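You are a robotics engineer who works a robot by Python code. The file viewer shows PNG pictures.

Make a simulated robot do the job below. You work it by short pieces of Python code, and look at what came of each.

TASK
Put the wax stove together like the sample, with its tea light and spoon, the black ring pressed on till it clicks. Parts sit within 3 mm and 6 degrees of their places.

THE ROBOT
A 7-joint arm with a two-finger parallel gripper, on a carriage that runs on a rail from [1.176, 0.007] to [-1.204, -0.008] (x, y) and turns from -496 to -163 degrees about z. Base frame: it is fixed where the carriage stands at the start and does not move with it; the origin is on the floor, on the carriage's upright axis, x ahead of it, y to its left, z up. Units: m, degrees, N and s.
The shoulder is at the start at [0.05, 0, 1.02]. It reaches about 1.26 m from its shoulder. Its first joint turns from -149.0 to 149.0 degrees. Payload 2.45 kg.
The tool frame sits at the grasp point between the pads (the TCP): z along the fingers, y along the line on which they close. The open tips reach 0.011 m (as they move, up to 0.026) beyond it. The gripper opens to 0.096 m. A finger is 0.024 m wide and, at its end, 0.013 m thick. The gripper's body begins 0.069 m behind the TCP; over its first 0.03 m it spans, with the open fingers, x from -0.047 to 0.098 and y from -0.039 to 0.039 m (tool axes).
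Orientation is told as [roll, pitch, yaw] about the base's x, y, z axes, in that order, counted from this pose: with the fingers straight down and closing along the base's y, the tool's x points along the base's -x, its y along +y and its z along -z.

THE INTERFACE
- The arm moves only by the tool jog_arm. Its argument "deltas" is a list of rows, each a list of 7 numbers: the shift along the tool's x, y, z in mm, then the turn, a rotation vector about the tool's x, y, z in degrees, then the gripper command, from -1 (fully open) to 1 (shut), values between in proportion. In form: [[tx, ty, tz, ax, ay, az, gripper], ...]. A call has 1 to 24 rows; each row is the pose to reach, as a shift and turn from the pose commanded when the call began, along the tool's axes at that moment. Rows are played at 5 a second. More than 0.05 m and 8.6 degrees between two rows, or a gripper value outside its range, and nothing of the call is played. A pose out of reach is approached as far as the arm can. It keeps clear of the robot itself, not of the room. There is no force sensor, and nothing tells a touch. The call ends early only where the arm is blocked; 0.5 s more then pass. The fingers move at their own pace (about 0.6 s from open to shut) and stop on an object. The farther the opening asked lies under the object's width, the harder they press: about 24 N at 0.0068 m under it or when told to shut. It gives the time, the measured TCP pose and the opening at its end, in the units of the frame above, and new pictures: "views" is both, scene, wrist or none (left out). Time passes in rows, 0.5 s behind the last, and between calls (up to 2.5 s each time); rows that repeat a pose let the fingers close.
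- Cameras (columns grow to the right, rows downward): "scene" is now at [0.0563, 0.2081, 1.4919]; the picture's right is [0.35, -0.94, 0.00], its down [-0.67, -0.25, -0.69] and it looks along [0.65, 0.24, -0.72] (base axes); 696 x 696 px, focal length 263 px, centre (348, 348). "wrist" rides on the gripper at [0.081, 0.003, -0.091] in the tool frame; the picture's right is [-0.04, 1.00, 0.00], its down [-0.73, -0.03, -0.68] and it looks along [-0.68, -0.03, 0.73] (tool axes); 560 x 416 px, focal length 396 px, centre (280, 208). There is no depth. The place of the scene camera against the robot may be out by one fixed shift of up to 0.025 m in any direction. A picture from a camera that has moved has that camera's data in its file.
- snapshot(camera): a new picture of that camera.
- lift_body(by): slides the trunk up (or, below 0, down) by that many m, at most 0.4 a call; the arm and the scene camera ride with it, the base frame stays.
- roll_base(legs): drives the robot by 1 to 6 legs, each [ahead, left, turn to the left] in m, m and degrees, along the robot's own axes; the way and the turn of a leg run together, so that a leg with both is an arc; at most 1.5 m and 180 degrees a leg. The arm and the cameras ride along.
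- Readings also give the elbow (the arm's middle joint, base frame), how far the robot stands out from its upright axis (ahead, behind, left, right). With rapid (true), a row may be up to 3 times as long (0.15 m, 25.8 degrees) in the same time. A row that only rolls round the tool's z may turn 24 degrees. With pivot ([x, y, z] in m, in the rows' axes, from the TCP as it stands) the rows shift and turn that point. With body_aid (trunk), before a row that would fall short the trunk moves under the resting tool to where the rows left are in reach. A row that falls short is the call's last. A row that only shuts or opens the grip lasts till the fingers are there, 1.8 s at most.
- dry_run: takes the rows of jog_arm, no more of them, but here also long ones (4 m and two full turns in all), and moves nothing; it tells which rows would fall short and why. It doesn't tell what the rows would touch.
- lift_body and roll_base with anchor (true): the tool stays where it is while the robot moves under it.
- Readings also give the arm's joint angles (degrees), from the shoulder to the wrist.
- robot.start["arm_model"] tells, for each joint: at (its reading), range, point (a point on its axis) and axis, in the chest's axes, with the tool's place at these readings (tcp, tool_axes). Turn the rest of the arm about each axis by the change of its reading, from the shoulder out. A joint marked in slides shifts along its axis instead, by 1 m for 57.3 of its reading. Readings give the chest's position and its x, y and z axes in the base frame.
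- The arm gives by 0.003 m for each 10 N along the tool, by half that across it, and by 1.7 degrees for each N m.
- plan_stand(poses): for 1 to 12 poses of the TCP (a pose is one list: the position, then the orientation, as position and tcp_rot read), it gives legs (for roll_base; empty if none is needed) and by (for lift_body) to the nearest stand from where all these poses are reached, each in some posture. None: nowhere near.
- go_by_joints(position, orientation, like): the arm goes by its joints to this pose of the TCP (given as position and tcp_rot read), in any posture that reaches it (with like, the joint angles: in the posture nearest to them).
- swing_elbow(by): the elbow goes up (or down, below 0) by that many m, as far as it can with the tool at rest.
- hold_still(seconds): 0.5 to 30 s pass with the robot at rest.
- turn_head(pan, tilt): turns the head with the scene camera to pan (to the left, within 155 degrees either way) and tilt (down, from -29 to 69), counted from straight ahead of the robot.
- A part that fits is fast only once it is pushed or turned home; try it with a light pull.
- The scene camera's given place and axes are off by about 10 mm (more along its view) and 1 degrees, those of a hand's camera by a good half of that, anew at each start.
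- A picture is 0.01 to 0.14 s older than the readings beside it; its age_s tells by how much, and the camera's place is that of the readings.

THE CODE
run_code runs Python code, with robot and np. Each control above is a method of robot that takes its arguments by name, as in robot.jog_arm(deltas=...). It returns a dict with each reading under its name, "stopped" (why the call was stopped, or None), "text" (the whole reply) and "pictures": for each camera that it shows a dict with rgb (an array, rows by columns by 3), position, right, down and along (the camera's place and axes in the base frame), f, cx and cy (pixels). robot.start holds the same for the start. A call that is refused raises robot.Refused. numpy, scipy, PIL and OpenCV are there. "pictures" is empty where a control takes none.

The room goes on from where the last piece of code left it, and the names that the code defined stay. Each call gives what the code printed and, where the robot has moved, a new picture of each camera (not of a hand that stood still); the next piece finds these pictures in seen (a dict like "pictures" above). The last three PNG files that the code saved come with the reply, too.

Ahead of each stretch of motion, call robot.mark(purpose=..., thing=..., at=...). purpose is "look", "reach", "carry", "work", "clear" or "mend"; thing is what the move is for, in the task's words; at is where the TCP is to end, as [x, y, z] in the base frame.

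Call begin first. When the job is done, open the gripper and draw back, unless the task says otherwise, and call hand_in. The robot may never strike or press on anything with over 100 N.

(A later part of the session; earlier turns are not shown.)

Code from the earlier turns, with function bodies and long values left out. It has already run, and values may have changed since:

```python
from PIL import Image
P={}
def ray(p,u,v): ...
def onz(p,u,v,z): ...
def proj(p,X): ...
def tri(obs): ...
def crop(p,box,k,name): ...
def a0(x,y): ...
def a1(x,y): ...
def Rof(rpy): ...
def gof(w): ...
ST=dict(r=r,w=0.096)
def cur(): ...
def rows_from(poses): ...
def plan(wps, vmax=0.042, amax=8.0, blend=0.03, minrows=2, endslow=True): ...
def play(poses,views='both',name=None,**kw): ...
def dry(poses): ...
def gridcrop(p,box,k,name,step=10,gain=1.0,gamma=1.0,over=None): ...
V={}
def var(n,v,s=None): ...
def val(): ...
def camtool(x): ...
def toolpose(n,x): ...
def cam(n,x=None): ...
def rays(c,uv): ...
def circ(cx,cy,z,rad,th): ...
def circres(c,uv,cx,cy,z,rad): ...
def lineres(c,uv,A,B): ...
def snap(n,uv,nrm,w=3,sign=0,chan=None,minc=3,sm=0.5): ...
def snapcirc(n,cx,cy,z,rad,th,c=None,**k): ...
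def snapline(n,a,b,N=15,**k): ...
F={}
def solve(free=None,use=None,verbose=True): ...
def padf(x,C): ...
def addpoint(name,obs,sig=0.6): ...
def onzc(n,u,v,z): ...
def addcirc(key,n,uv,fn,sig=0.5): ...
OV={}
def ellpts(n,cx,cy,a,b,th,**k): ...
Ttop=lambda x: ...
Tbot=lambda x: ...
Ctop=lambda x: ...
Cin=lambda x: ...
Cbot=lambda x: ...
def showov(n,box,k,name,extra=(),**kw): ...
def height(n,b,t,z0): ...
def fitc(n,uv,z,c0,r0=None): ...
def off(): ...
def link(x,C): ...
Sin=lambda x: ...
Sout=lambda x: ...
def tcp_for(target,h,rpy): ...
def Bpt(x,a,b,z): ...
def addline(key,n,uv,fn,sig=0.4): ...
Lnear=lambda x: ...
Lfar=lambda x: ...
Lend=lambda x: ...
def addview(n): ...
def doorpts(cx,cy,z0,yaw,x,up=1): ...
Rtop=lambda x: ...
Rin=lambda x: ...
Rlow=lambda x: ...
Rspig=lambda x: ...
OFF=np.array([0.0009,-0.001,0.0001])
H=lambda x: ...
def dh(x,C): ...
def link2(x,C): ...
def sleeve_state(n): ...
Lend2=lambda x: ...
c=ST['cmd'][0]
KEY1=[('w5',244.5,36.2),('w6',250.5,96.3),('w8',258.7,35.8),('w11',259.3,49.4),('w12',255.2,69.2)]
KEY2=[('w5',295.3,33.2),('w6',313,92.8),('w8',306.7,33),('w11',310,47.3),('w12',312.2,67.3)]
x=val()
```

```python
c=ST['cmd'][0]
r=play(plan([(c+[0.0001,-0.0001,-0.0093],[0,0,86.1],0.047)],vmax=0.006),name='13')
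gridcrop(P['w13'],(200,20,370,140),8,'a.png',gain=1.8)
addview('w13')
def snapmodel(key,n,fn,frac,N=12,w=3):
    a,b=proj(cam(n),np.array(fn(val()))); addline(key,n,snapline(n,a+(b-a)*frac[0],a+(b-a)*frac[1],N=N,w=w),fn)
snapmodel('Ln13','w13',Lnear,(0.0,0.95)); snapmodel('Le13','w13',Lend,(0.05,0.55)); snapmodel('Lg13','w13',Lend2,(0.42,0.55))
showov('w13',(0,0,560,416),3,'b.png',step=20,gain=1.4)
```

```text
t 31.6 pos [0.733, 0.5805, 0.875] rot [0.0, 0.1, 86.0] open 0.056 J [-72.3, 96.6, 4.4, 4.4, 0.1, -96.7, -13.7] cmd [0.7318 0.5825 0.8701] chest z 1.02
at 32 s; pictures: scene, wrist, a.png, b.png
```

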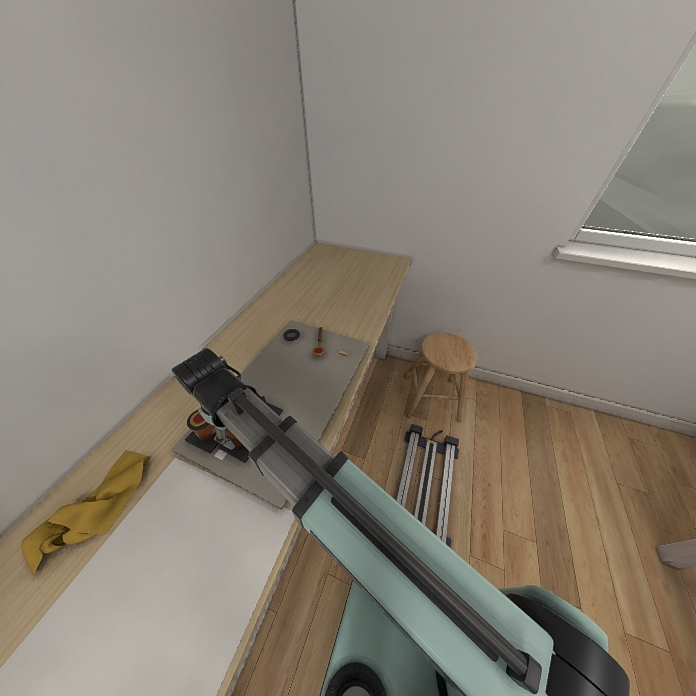

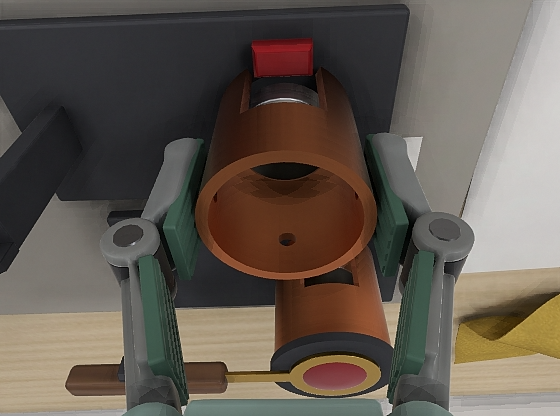

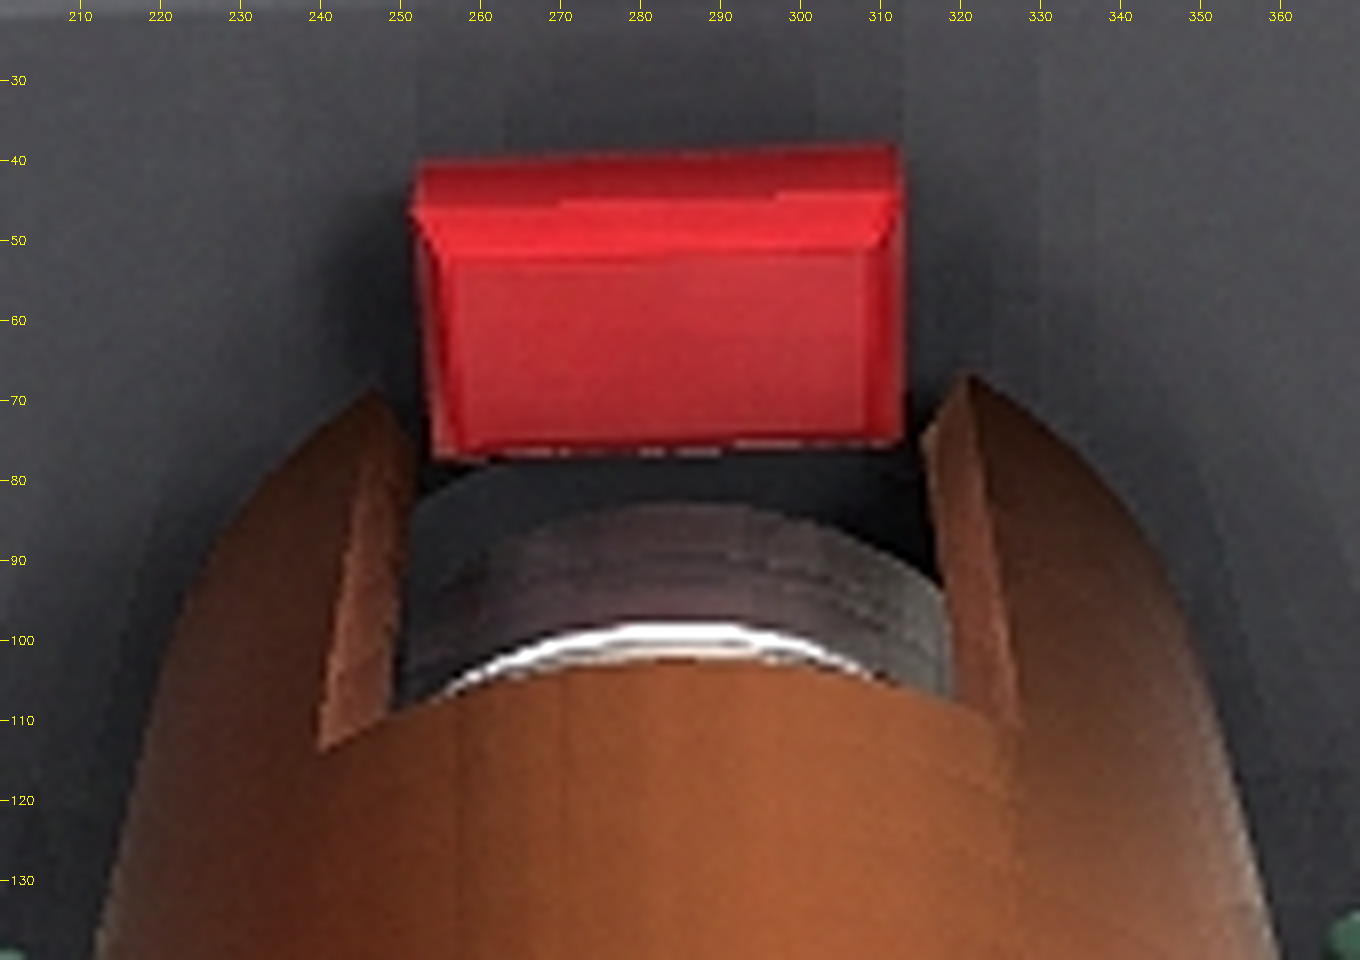

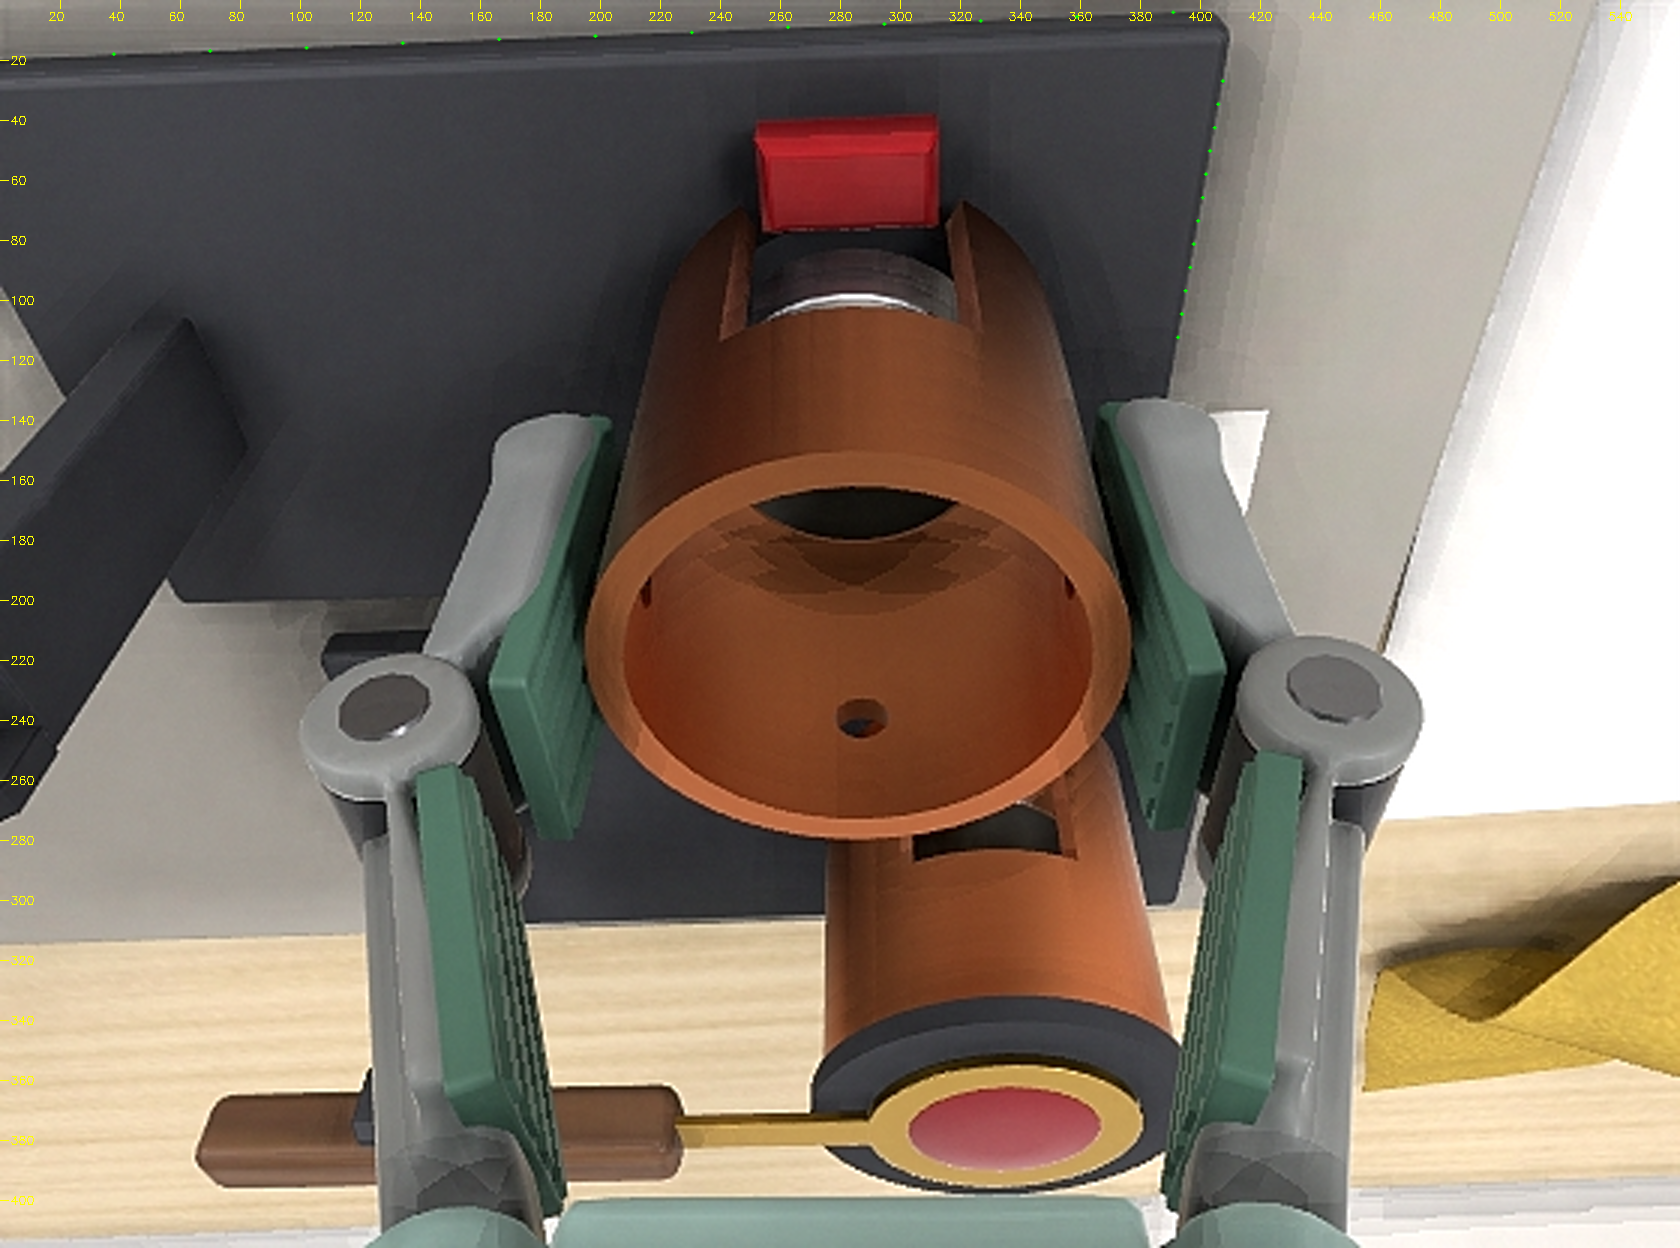

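```python
F.pop('Lg13'); OV['w13'].pop('Lg13')
addline('Lf13','w13',snapline('w13',(65,200.7),(105,200),N=7,w=2),Lfar)
addline('Lg13','w13',snapline('w13',(3,100),(20,129),N=10),Lend2)
KEY1+=[('w13',254.2,77.4)];KEY2+=[('w13',313.2,75.3)]
addpoint('key1',KEY1);addpoint('key2',KEY2)
for i in range(3): V[f'w13t{i}'][2]=0.001
solve(verbose=False); sleeve_state('w13'); x=val()
print({k:round(float(np.sqrt(np.mean(np.square(f(x,lambda n:cam(n,x)))))),2) for k,f in F.items() if '13' in k or 'key' in k})
print(toolpose('w13',x)[0],toolpose('w12',x)[0])
sn=robot.snapshot(camera='wrist'); print(sn['text'])
P['w13b']=sn['pictures']['wrist']
A=gridcrop(P['w12'],(190,20,390,290),4,None,gain=1.6);B=gridcrop(P['w13'],(190,20,390,290),4,None,gain=1.6);Cc=gridcrop(P['w13b'],(190,20,390,290),4,None,gain=1.6)
Image.fromarray(np.hstack([A,B,Cc])).save('a.png')
```

```text
sleeve bottom minus seat floor centre [-0.0002 -0.0004  0.0022] door vs key -0.015063726762789997 corr [-0.0002  0.0005 -0.0013]
{'key1': 0.29, 'key2': 0.58, 'Ln13': 0.35, 'Le13': 0.18, 'Lf13': 0.28, 'Lg13': 0.1}
[0.7328 0.581  0.8737] [0.7328 0.5815 0.8801]
taken
at 32 s; pictures: none, as the robot has not moved
```

```python
ims=[]
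for n,box in [('w8',(290,165,370,245)),('w6',(295,238,375,318)),('w13',(290,240,370,320)),('w5',(280,180,360,260))]:
    ims.append(gridcrop(P[n],box,9,None,gain=1.7))
Image.fromarray(np.vstack([np.hstack(ims[:2]),np.hstack(ims[2:])])).save('a.png')
ims=[]
for n,box in [('w8',(70,50,130,120)),('w6',(25,110,85,180)),('w13',(35,90,95,160)),('w5',(45,50,105,120))]:
    ims.append(gridcrop(P[n],box,10,None,gain=2.8))
Image.fromarray(np.vstack([np.hstack(ims[:2]),np.hstack(ims[2:])])).save('b.png')
for nm,obs in dict(keyfootL=[('w6',247.7,56.8),('w12',253,33),('w13',252,40.5),('w11',257.3,17)],keyfootR=[('w6',312,53),('w12',311.5,30.8),('w13',312.3,38),('w11',309.5,14.8)]).items():
    print(nm,*tri([(cam(n),u,v) for n,u,v in obs]))
```

```text
keyfootL [0.7417 0.5457 0.8183] [array([-0.1, -0.1]), array([0.1, 0.1]), array([0.1, 0.1]), array([-0.1, -0.1])]
keyfootR [0.7193 0.5472 0.8181] [array([ 0.4, -0.1]), array([-0.1, -0.1]), array([-0.1,  0.2]), array([-0.1, -0. ])]
at 32 s; pictures: a.png, b.png
```

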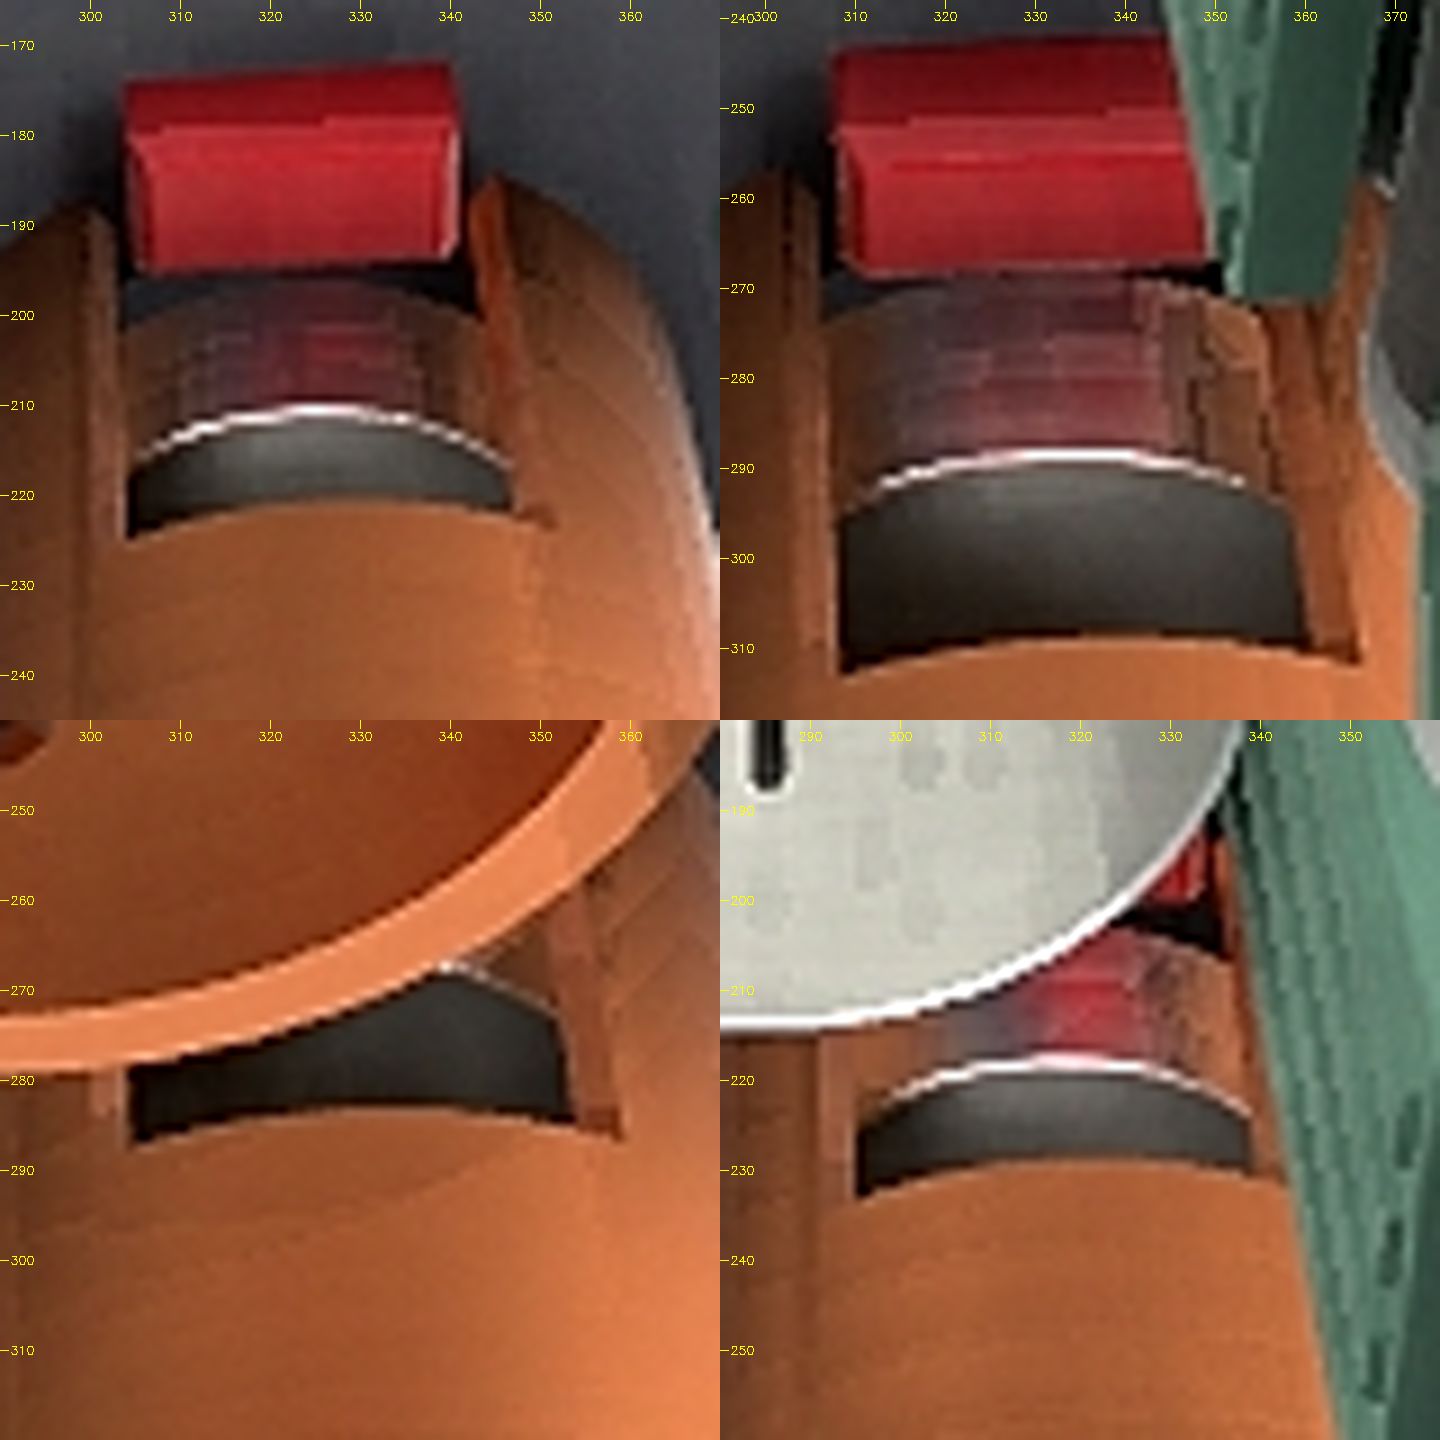

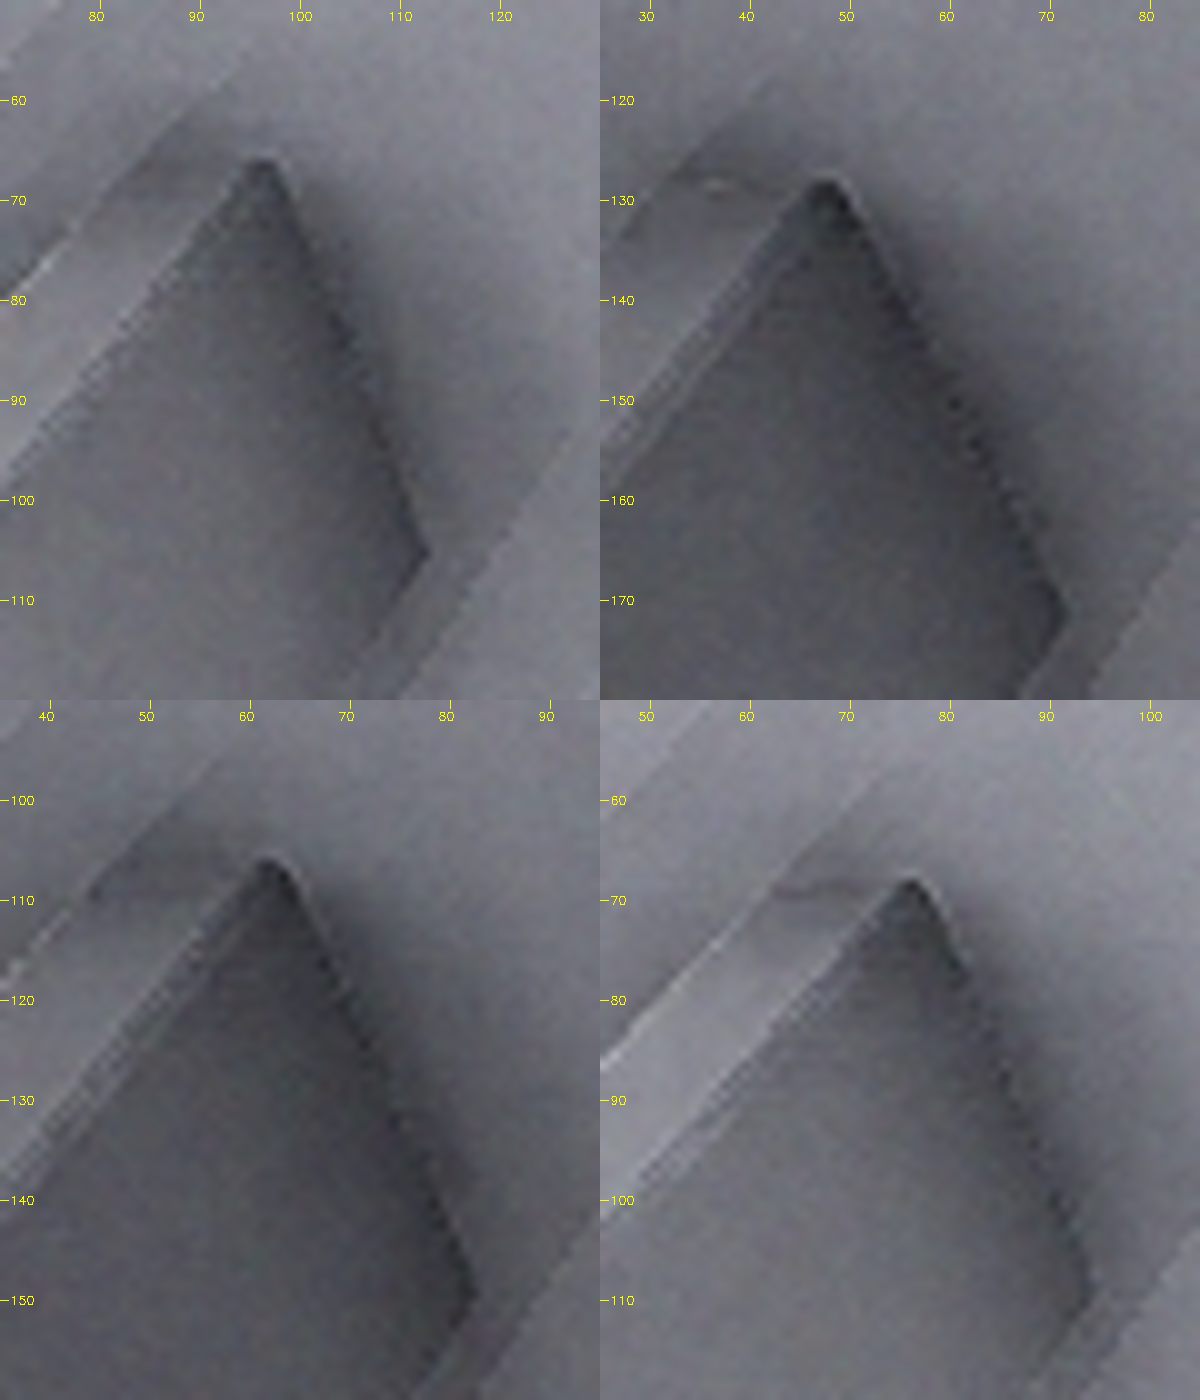

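```python
V['pl'][2]=0.003
addpoint('ff1',[('w8',96.3,65.5),('w6',47.7,127.5),('w13',62,105.5),('w5',76,67.7),('w11',90,76)],0.5)
addpoint('ff2',[('w8',113,105),('w6',71.8,171.5),('w13',82.8,150),('w5',94.5,110),('w11',106,116.5)],0.6)
addpoint('kfL',[('w6',247.7,56.8),('w12',253,33),('w13',252,40.5),('w11',257.3,17)],0.5)
addpoint('kfR',[('w6',312,53),('w12',311.5,30.8),('w13',312.3,38),('w11',309.5,14.8)],0.5)
var('Mx',0.713);var('My',0.685);var('Mz',0.822);var('Myaw',-96)
Mdoor=lambda x:(x['Mx'],x['My'],x['Mz']+x['Cdh'],x['Cr'])
def topedge(n,pts,w=2): 
    pts=np.array(pts,float); return snap(n,pts,np.tile([0,1.],(len(pts),1)),w=w,sign=1,chan=[1,0,0])
addcirc('Md8','w8',topedge('w8',[(307,224.2),(312,222.5),(318,221.3),(324,220.7),(330,220.4),(336,220.5),(343,221.5)]),Mdoor)
addcirc('Md6','w6',topedge('w6',[(311,312.3),(318,310.6),(326,309.3),(334,308.7),(342,308.5),(350,309),(357,310)]),Mdoor)
addcirc('Md13','w13',topedge('w13',[(307,287),(314,285),(322,283.5),(330,282.8),(338,282.6),(345,283.2),(351,284.2)]),Mdoor)
addcirc('Md5','w5',topedge('w5',[(298,232.7),(304,231),(311,229.7),(318,229),(325,228.8),(331,229.2),(337,230)]),Mdoor)
addpoint('Mc',[('w8',304,225.3),('w6',308.3,313.2),('w13',304.5,287.7),('w5',295,233.7)],0.5)
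F['Mc2']=lambda x,C:np.array([(x['Mc2']-x['Mz']-x['Cdh'])/0.0003,(np.hypot(x['Mc0']-x['Mx'],x['Mc1']-x['My'])-x['Cr'])/0.0004])
Md=np.array([(300,187.8),(345.3,184.3)])
F['Mfoot']=lambda x,C:(proj(C('w8'),doorpts(x['Mx'],x['My'],x['Mz'],x['Myaw'],x)[[0,2]])-Md)/0.6
solve(); sleeve_state('w13')
```

```text
{'pad': 0.94, 'wick': 0.01, 'holeL': 0.07, 'holeR': 0.06, 'T3': 0.26, 'T2': 0.35, 'Tb3': 0.89, 'Tb2': 1.08, 'Ci3': 0.21, 'Ci2': 0.37, 'Co3': 0.21, 'Co2': 0.37, 'Cb3': 0.29, 'Cb2': 0.38, 'hT': 0.29, 'hTb': 0.25, 'link': 0.77, 'Cb4': 0.24, 'Si5': 0.14, 'So5': 0.28, 'Si2': 0.67, 'So2': 0.47, 'Si6': 0.27, 'Ln6': 0.2, 'Lf6': 0.4, 'Le6': 0.21, 'Lf5': 0.36, 'Le5': 0.23, 'key1': 0.3, 'key2': 0.57, 'Ci9': 0.14, 'Co9': 0.15, 'door9': 0.42, 'Cbi9': 0.47, 'Cd9': 0.28, 'Ro9': 0.77, 'Ri9': 0.63, 'Rl9': 0.99, 'Ro4': 0.93, 'Ri4': 0.3, 'Rl4': 0.86, 'Rs4': 0.53, 'Ro3': 0.25, 'Ri3': 0.35, 'T8': 0.23, 'Lf8': 0.3, 'Le8': 0.06, 'hCi': 0.31, 'hCo': 0.38, 'hCb': 0.43, 'hdoor': 0.7, 'link2': 0.26, 'Lf11': 0.27, 'Le11': 0.16, 'T11': 0.26, 'T2c': 0.6, 'Lg11': 0.11, 'Lg8': 0.19, 'Lg5': 0.15, 'Ln12': 0.28, 'Lf12': 0.31, 'Le12': 0.19, 'Lg12': 0.18, 'T12': 0.28, 'Ln13': 0.3, 'Le13': 0.18, 'Lf13': 0.27, 'Lg13': 0.1, 'ff1': 0.22, 'ff2': 0.72, 'kfL': 0.19, 'kfR': 0.31, 'Md8': 0.35, 'Md6': 0.29, 'Md13': 0.28, 'Md5': 0.36, 'Mc': 0.23, 'Mc2': 0.06, 'Mfoot': 0.63}
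ct0=0.0079±0.0005, cr0=0.3878±0.0590, ct1=-0.0007±0.0002, cr1=-0.1734±0.0822, ct2=-0.0045±0.0007, cr2=-0.2513±0.0991, f=396.1626±0.2958, hw=0.0121±0.0001, zt96=0.0110±0.0004, zt66=0.0211±0.0004, padL=0.0430±0.0003, lip=0.0013±0.0002, rooty=0.0030±0.0002, wick0=0.9683±0.0006, wick1=0.5285±0.0020, wick2=0.8342±0.0031, holeL0=0.9902±0.0011, holeL1=0.6803±0.0057, holeL2=0.8559±0.0033, holeR0=0.9508±0.0005, holeR1=0.6797±0.0043, holeR2=0.8572±0.0025, Tx=0.9682±0.0004, Ty=0.5279±0.0004, Tz=0.8282±0.0007, Tr=0.0192±0.0001, mat=0.8122±0.0007, Cx=0.9709±0.0004, Cy=0.7005±0.0004, Cz=0.8722±0.0007, Cr=0.0280±0.0000, Cri=0.0242±0.0001, hTx=0.0017±0.0004, hTy=0.0000±0.0001, hTz=0.0158±0.0007, Sx=0.7327±0.0003, Sy=0.5797±0.0007, Sri=0.0198±0.0001, Sro=0.0236±0.0001, pl=0.0083±0.0008, rh=0.0055±0.0006, S0x=0.7798±0.0008, S0y=0.5383±0.0010, Byaw=-3.9960±0.1081, Bn=0.0422±0.0005, Bf=0.0421±0.0005, Be=0.0451±0.0002, key10=0.7420±0.0004, key11=0.5563±0.0009, key12=0.8268±0.0019, key20=0.7202±0.0003, key21=0.5577±0.0009, key22=0.8268±0.0020, Cyaw=133.1505±0.3566, Cda=30.0009±0.2031, Cdh=0.0337±0.0002, Rx=1.1261±0.0006, Ry=0.6618±0.0005, Rh=0.0096±0.0002, Rr=0.0300±0.0002, Rri=0.0165±0.0001, Rfl=0.0039±0.0002, Rsp=0.0243±0.0005, T2x=0.7330±0.0003, T2y=0.5797±0.0006, T2z=0.8369±0.0010, hCx=0.0014±0.0004, hCy=0.0001±0.0001, hCz=-0.0087±0.0006, hCyaw=-0.0459±0.2849, Bl=0.1155±0.0006, ff10=0.8235±0.0010, ff11=0.5624±0.0008, ff12=0.8212±0.0016, ff20=0.8241±0.0012, ff21=0.5837±0.0011, ff22=0.8220±0.0019, kfL0=0.7416±0.0005, kfL1=0.5456±0.0011, kfL2=0.8186±0.0028, kfR0=0.7193±0.0003, kfR1=0.5472±0.0011, kfR2=0.8184±0.0029, Mx=0.7193±0.0004, My=0.6764±0.0009, Mz=0.8217±0.0010, Myaw=-92.6307±0.8402, Mc0=0.7305±0.0004, Mc1=0.6508±0.0010, Mc2=0.8554±0.0010
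sleeve bottom minus seat floor centre [-0.0001 -0.0002  0.002 ] door vs key -0.025888904827510828 corr [-0.0002  0.0005 -0.0012]
at 32 s; pictures: none, as the robot has not moved
```

```python
c,Rc=ST['cmd']
robot.mark(purpose='clear',thing='copper sleeve of the wax stove',at=[0.733,0.581,0.925])
ps=[(c+[0,0,0.002],Rc,0.06),(c+[0,0,0.003],Rc,0.07)]+[(c+[0,0,dz],Rc,w) for dz,w in [(0.006,0.074),(0.017,0.076),(0.035,0.078),(0.05,0.08),(0.055,0.08)]]
r=play(ps,name='14')
gridcrop(P['w14'],(0,0,560,416),3,'a.png',step=20,gain=1.4)
```

```text
t 33.5 pos [0.7334, 0.5804, 0.9255] rot [0.0, 0.1, 86.0] open 0.0795 J [-72.3, 101.3, 4.6, 4.6, 0.1, -101.4, -13.8] cmd [0.7318 0.5825 0.9251] chest z 1.0198
at 33 s; pictures: scene, wrist, a.png
```

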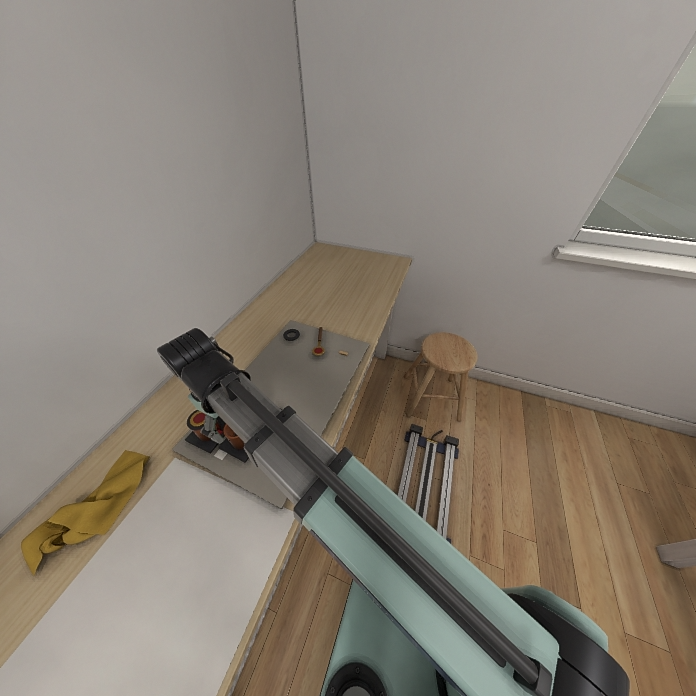

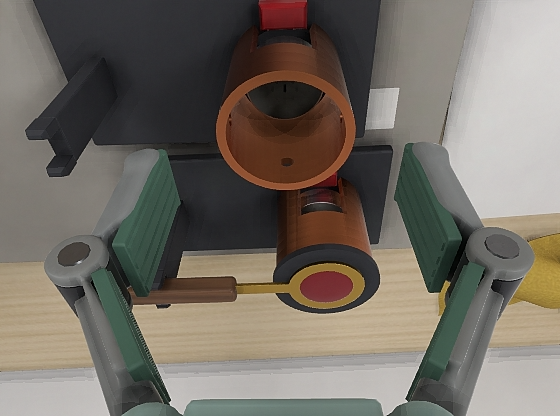

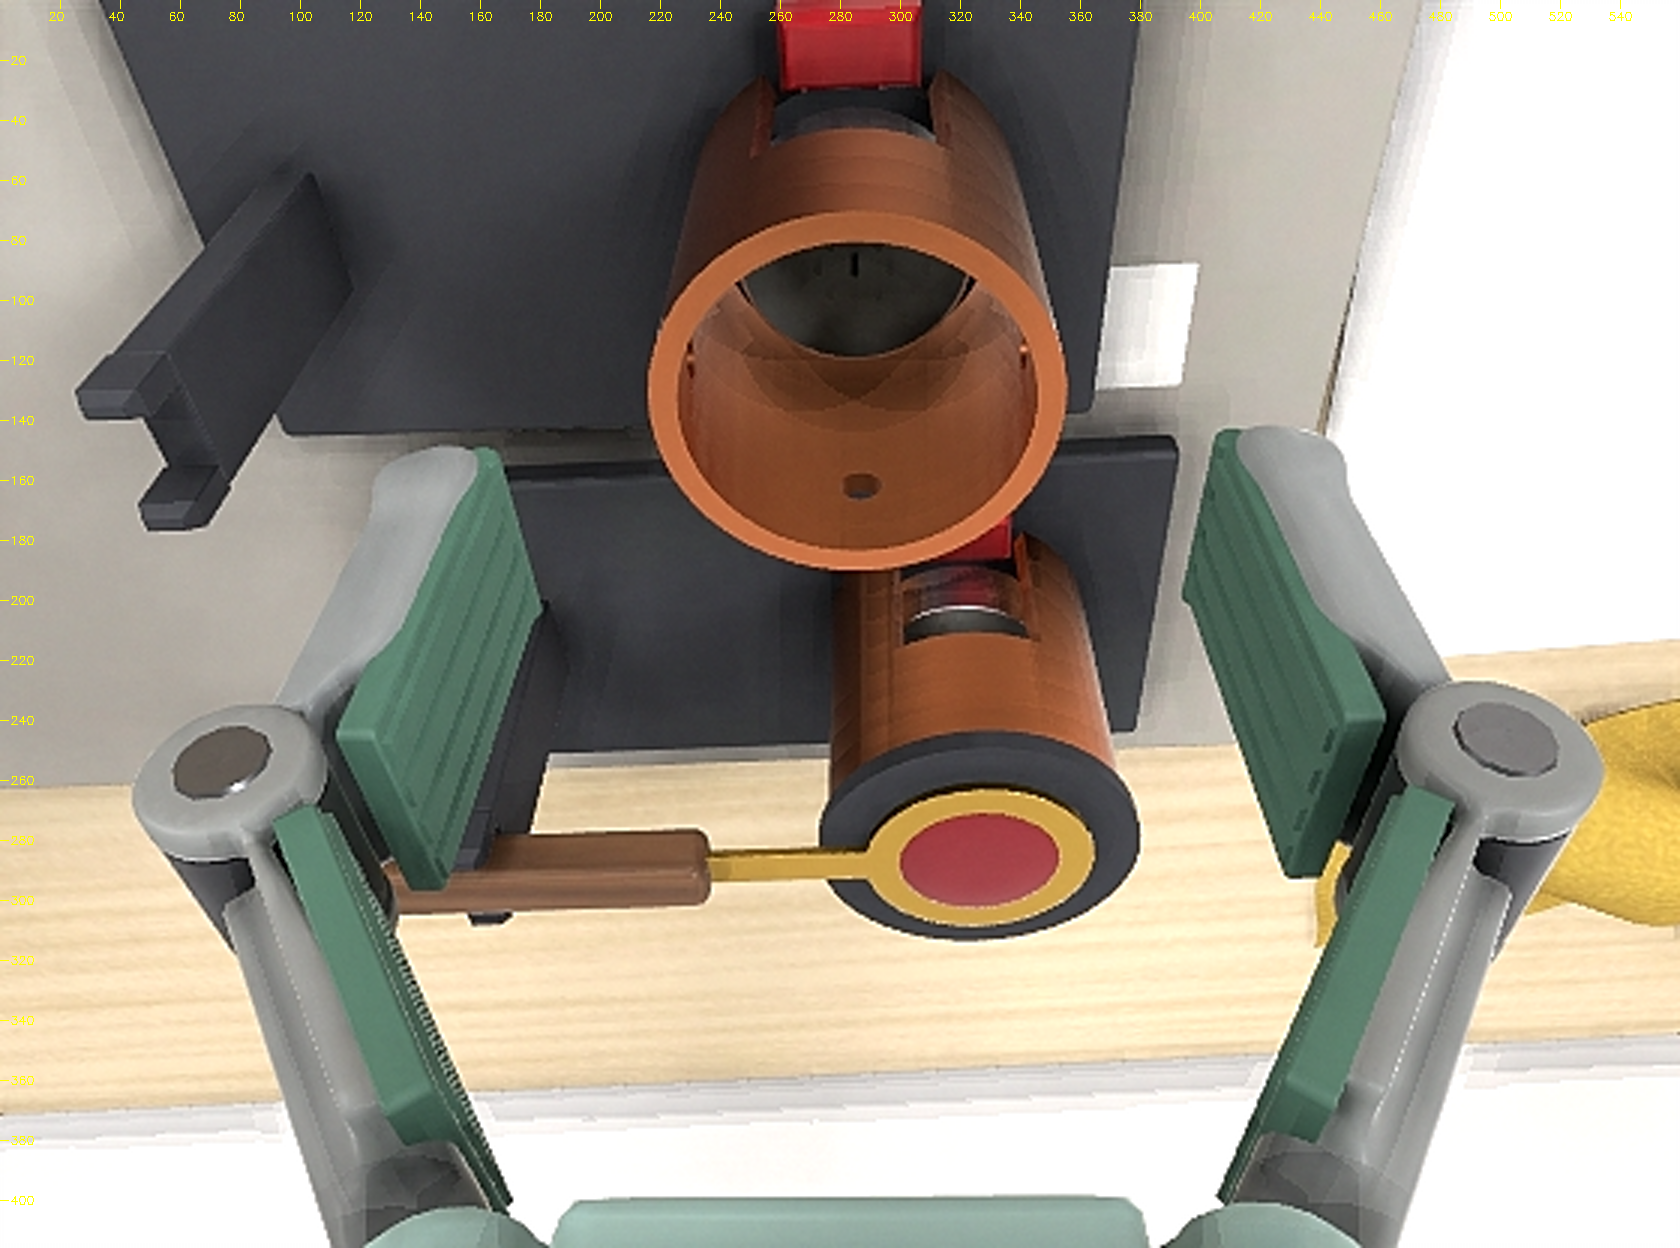

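```python
addview('w14')
var('C2x',0.7327);var('C2y',0.5797);var('C2z',0.8823)
C2o=lambda x:(x['C2x'],x['C2y'],x['C2z'],x['Cr']);C2i=lambda x:(x['C2x'],x['C2y'],x['C2z'],x['Cri'])
addcirc('C2i14','w14',ellpts('w14',286,131.7,60,51.3,np.r_[0:360:10],sign=1,chan=[1,0,0],w=3),C2i)
addcirc('C2o14','w14',ellpts('w14',285.8,130,69.8,60,np.r_[-10:191:10],sign=-1,chan=[1,0,0],w=3),C2o)
addline('Lf14','w14',snapline('w14',(100,145),(135,144.3),N=7,w=2),Lfar)
addline('Le14','w14',snapline('w14',(379,5),(365,125),N=15),Lend)
addline('Lg14','w14',snapline('w14',(37,8),(66,77),N=10),Lend2)
KEY1+=[('w14',261.3,30.7)];KEY2+=[('w14',307,28.7)];addpoint('key1',KEY1);addpoint('key2',KEY2)
solve(verbose=False); x=val()
print({k:round(float(np.sqrt(np.mean(np.square(f(x,lambda n:cam(n,x)))))),2) for k,f in F.items() if '14' in k or 'key' in k})
print({k:round(x[k],4) for k in ['C2x','C2y','C2z','Sx','Sy','mat','pl','Mz','Rx','Ry','Rh']},toolpose('w14',x)[0])
G=np.array([x['Rx'],x['Ry'],x['mat']+0.002+0.0225])
robot.mark(purpose='reach',thing='black ring',at=G.round(4).tolist())
ps=plan([([0.80,0.595,0.94],[0,0,86],0.08),([1.06,0.645,0.93],[0,0,86],0.08),(G-OFF+[0,-0.004,0.04],[0,0,86],0.08)],vmax=0.044,blend=0.05)
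r=play(ps,name='15')
gridcrop(P['w15'],(0,0,560,416),3,'a.png',step=20,gain=1.4)
```

```text
{'key1': 0.42, 'key2': 0.57, 'C2i14': 0.19, 'C2o14': 0.24, 'Lf14': 0.36, 'Le14': 0.2, 'Lg14': 0.23}
{'C2x': np.float64(0.7327), 'C2y': np.float64(0.58), 'C2z': np.float64(0.8826), 'Sx': np.float64(0.7328), 'Sy': np.float64(0.5798), 'mat': np.float64(0.8122), 'pl': np.float64(0.0082), 'Mz': np.float64(0.8217), 'Rx': np.float64(1.1261), 'Ry': np.float64(0.6618), 'Rh': np.float64(0.0096)} [0.733  0.5806 0.9243]
t 36.3 pos [1.1257, 0.6578, 0.8759] rot [0.0, 0.1, 86.0] open 0.0795 J [-48.7, 94.8, 12.0, 12.0, 0.1, -95.0, -37.4] cmd [1.1252 0.6588 0.8766] chest z 1.0198
at 36 s; pictures: scene, wrist, a.png
```

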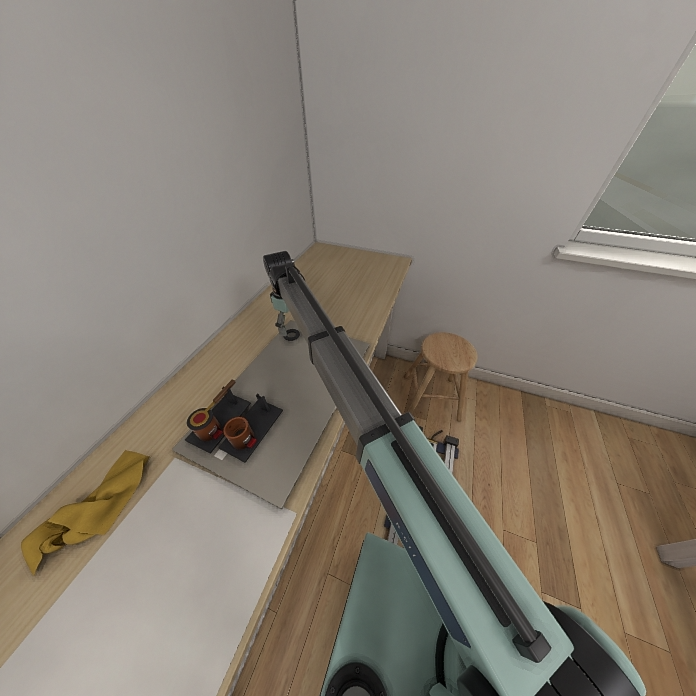

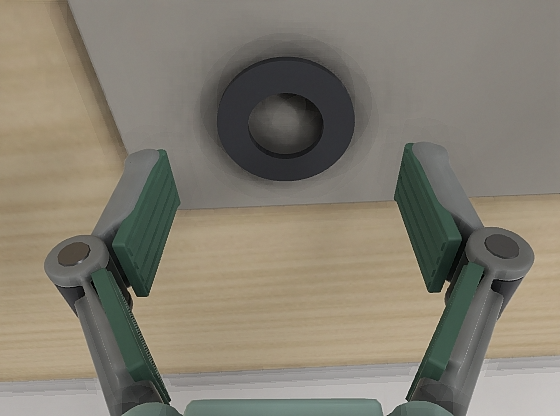

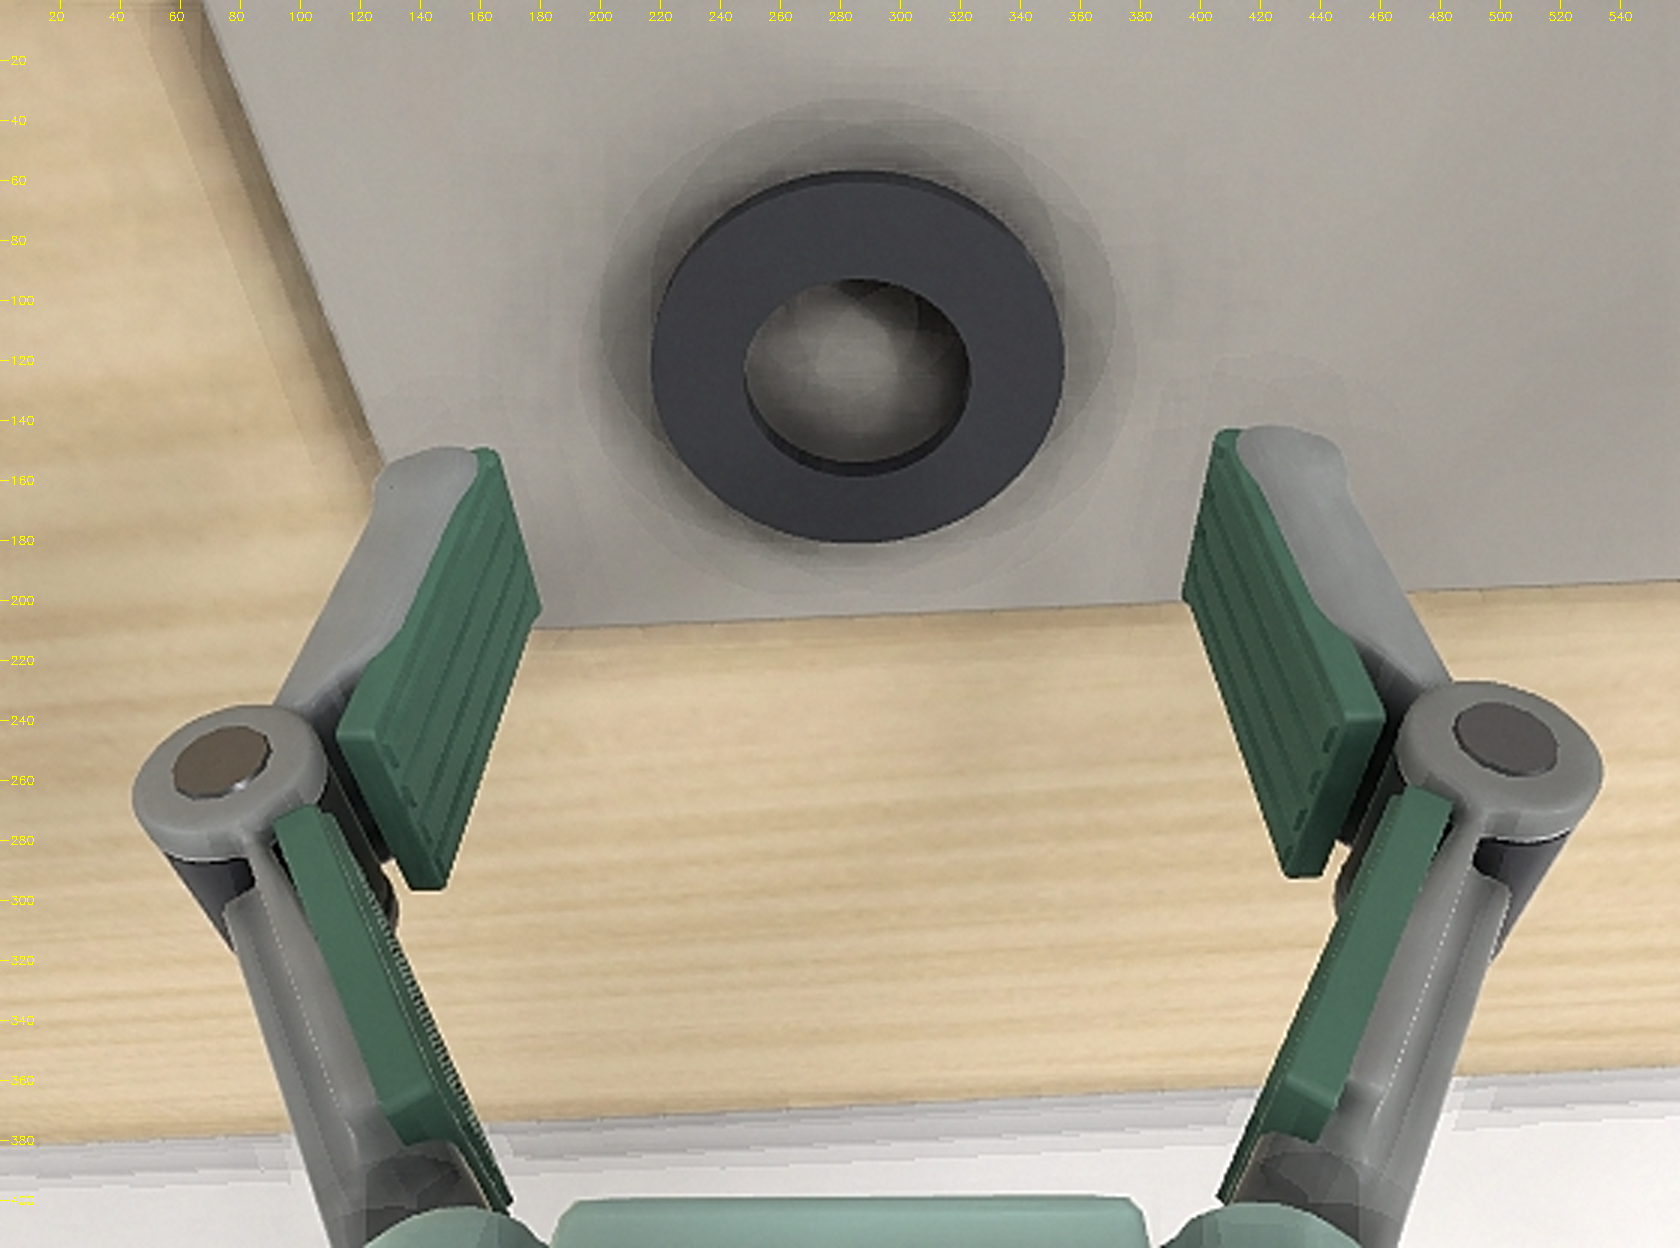

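```python
addview('w15')
addcirc('Ro15','w15',ellpts('w15',286,120.7,68.7,60.2,np.r_[0:181:10],sign=1,w=3),Rtop)
addcirc('Rl15','w15',ellpts('w15',286,117,68,60.5,np.r_[225:316:10],sign=1,w=2.5),Rlow)
addcirc('Ri15','w15',np.r_[ellpts('w15',286,125.6,37.8,33,np.r_[180:251:10],sign=-1,w=2.5),ellpts('w15',286,125.6,37.8,33,np.r_[50:131:10],sign=1,w=2,minc=1.5)],Rin)
solve(verbose=False); x=val()
print({k:round(float(np.sqrt(np.mean(np.square(f(x,lambda n:cam(n,x)))))),2) for k,f in F.items() if k[0]=='R'})
print({k:round(x[k],4) for k in ['mat','Rx','Ry','Rh','Rr','Rri','Rfl','Rsp']},toolpose('w15',x)[0],toolpose('w15',x)[0]-ST['cmd'][0])
showov('w15',(205,45,365,195),8,'a.png',gain=1.8)
```

```text
{'Ro9': 0.83, 'Ri9': 0.64, 'Rl9': 1.06, 'Ro4': 0.88, 'Ri4': 0.31, 'Rl4': 0.85, 'Rs4': 0.53, 'Ro3': 0.23, 'Ri3': 0.33, 'Ro15': 0.26, 'Rl15': 0.17, 'Ri15': 0.44}
{'mat': np.float64(0.8119), 'Rx': np.float64(1.1259), 'Ry': np.float64(0.6615), 'Rh': np.float64(0.0095), 'Rr': np.float64(0.0299), 'Rri': np.float64(0.0164), 'Rfl': np.float64(0.0039), 'Rsp': np.float64(0.0243)} [1.1259 0.6582 0.8765] [ 0.0007 -0.0005 -0.0001]
at 36 s; pictures: a.png
```

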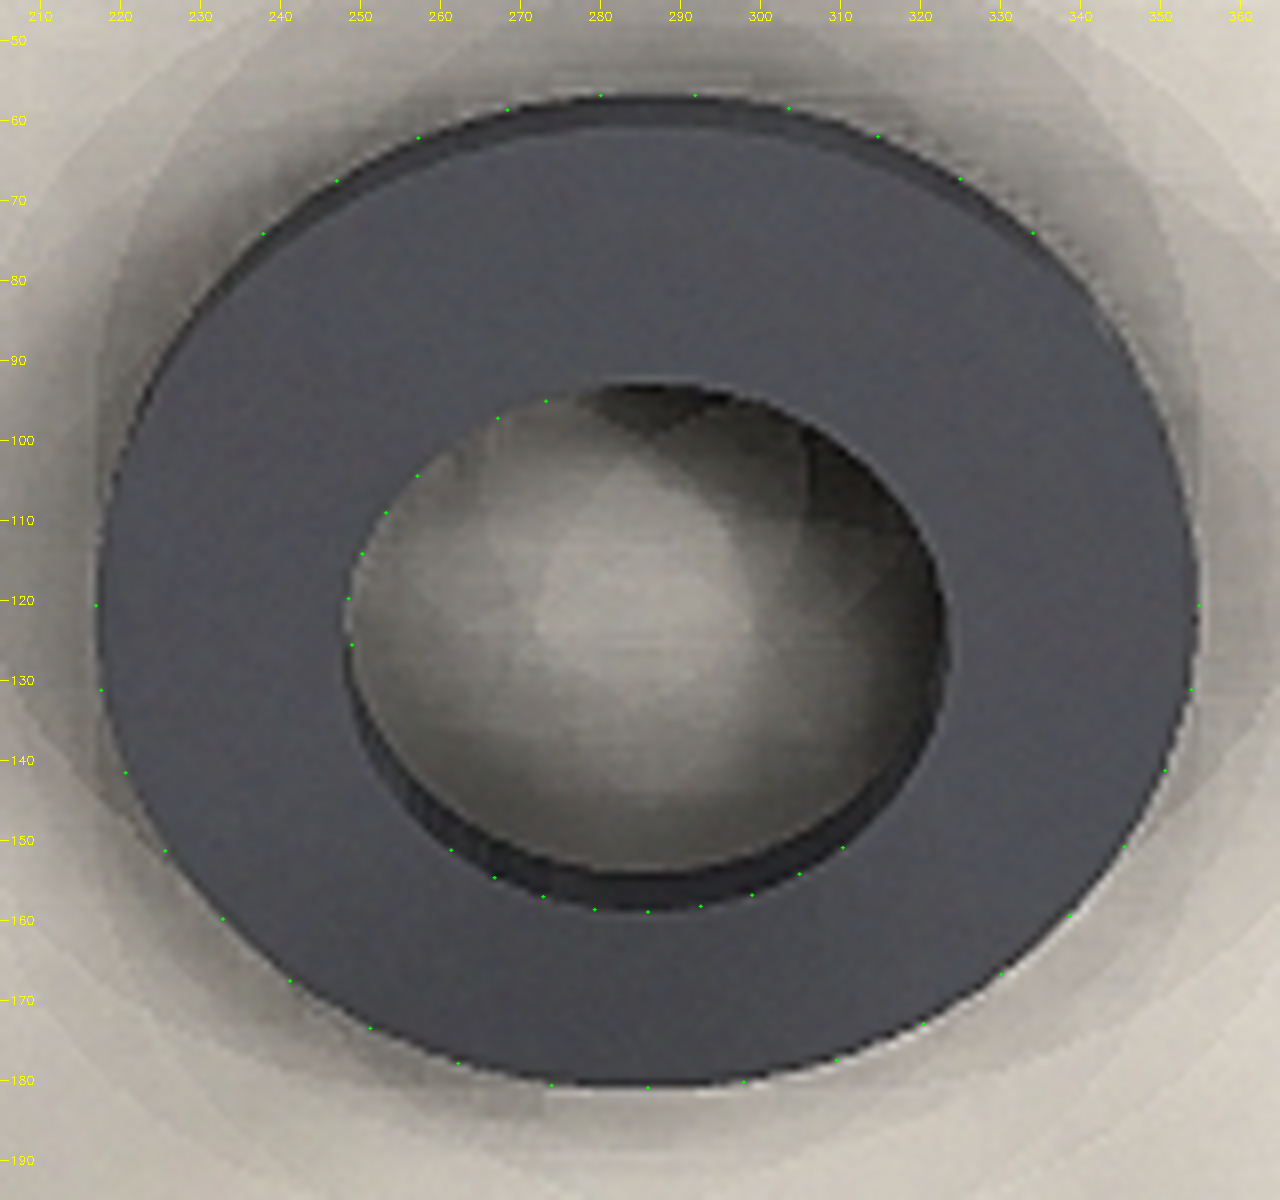

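```python
G=np.array([x['Rx'],x['Ry'],0.8365]); o=np.array([0.0007,-0.0006,0])
ps=plan([(G-o,[0,0,86],0.072)],vmax=0.02)
ps+=[(ps[-1][0],ps[-1][1],0.05)]*3
r=play(ps,name='16')
gridcrop(P['w16'],(150,70,420,300),5,'a.png',gain=1.6)
```

```text
t 38.8 pos [1.1257, 0.6605, 0.8358] rot [0.1, 0.1, 86.0] open 0.0594 J [-48.8, 92.2, 12.0, 12.0, 0.1, -92.4, -37.2] cmd [1.1252 0.6621 0.8365] chest z 1.0198
at 39 s; pictures: scene, wrist, a.png
```

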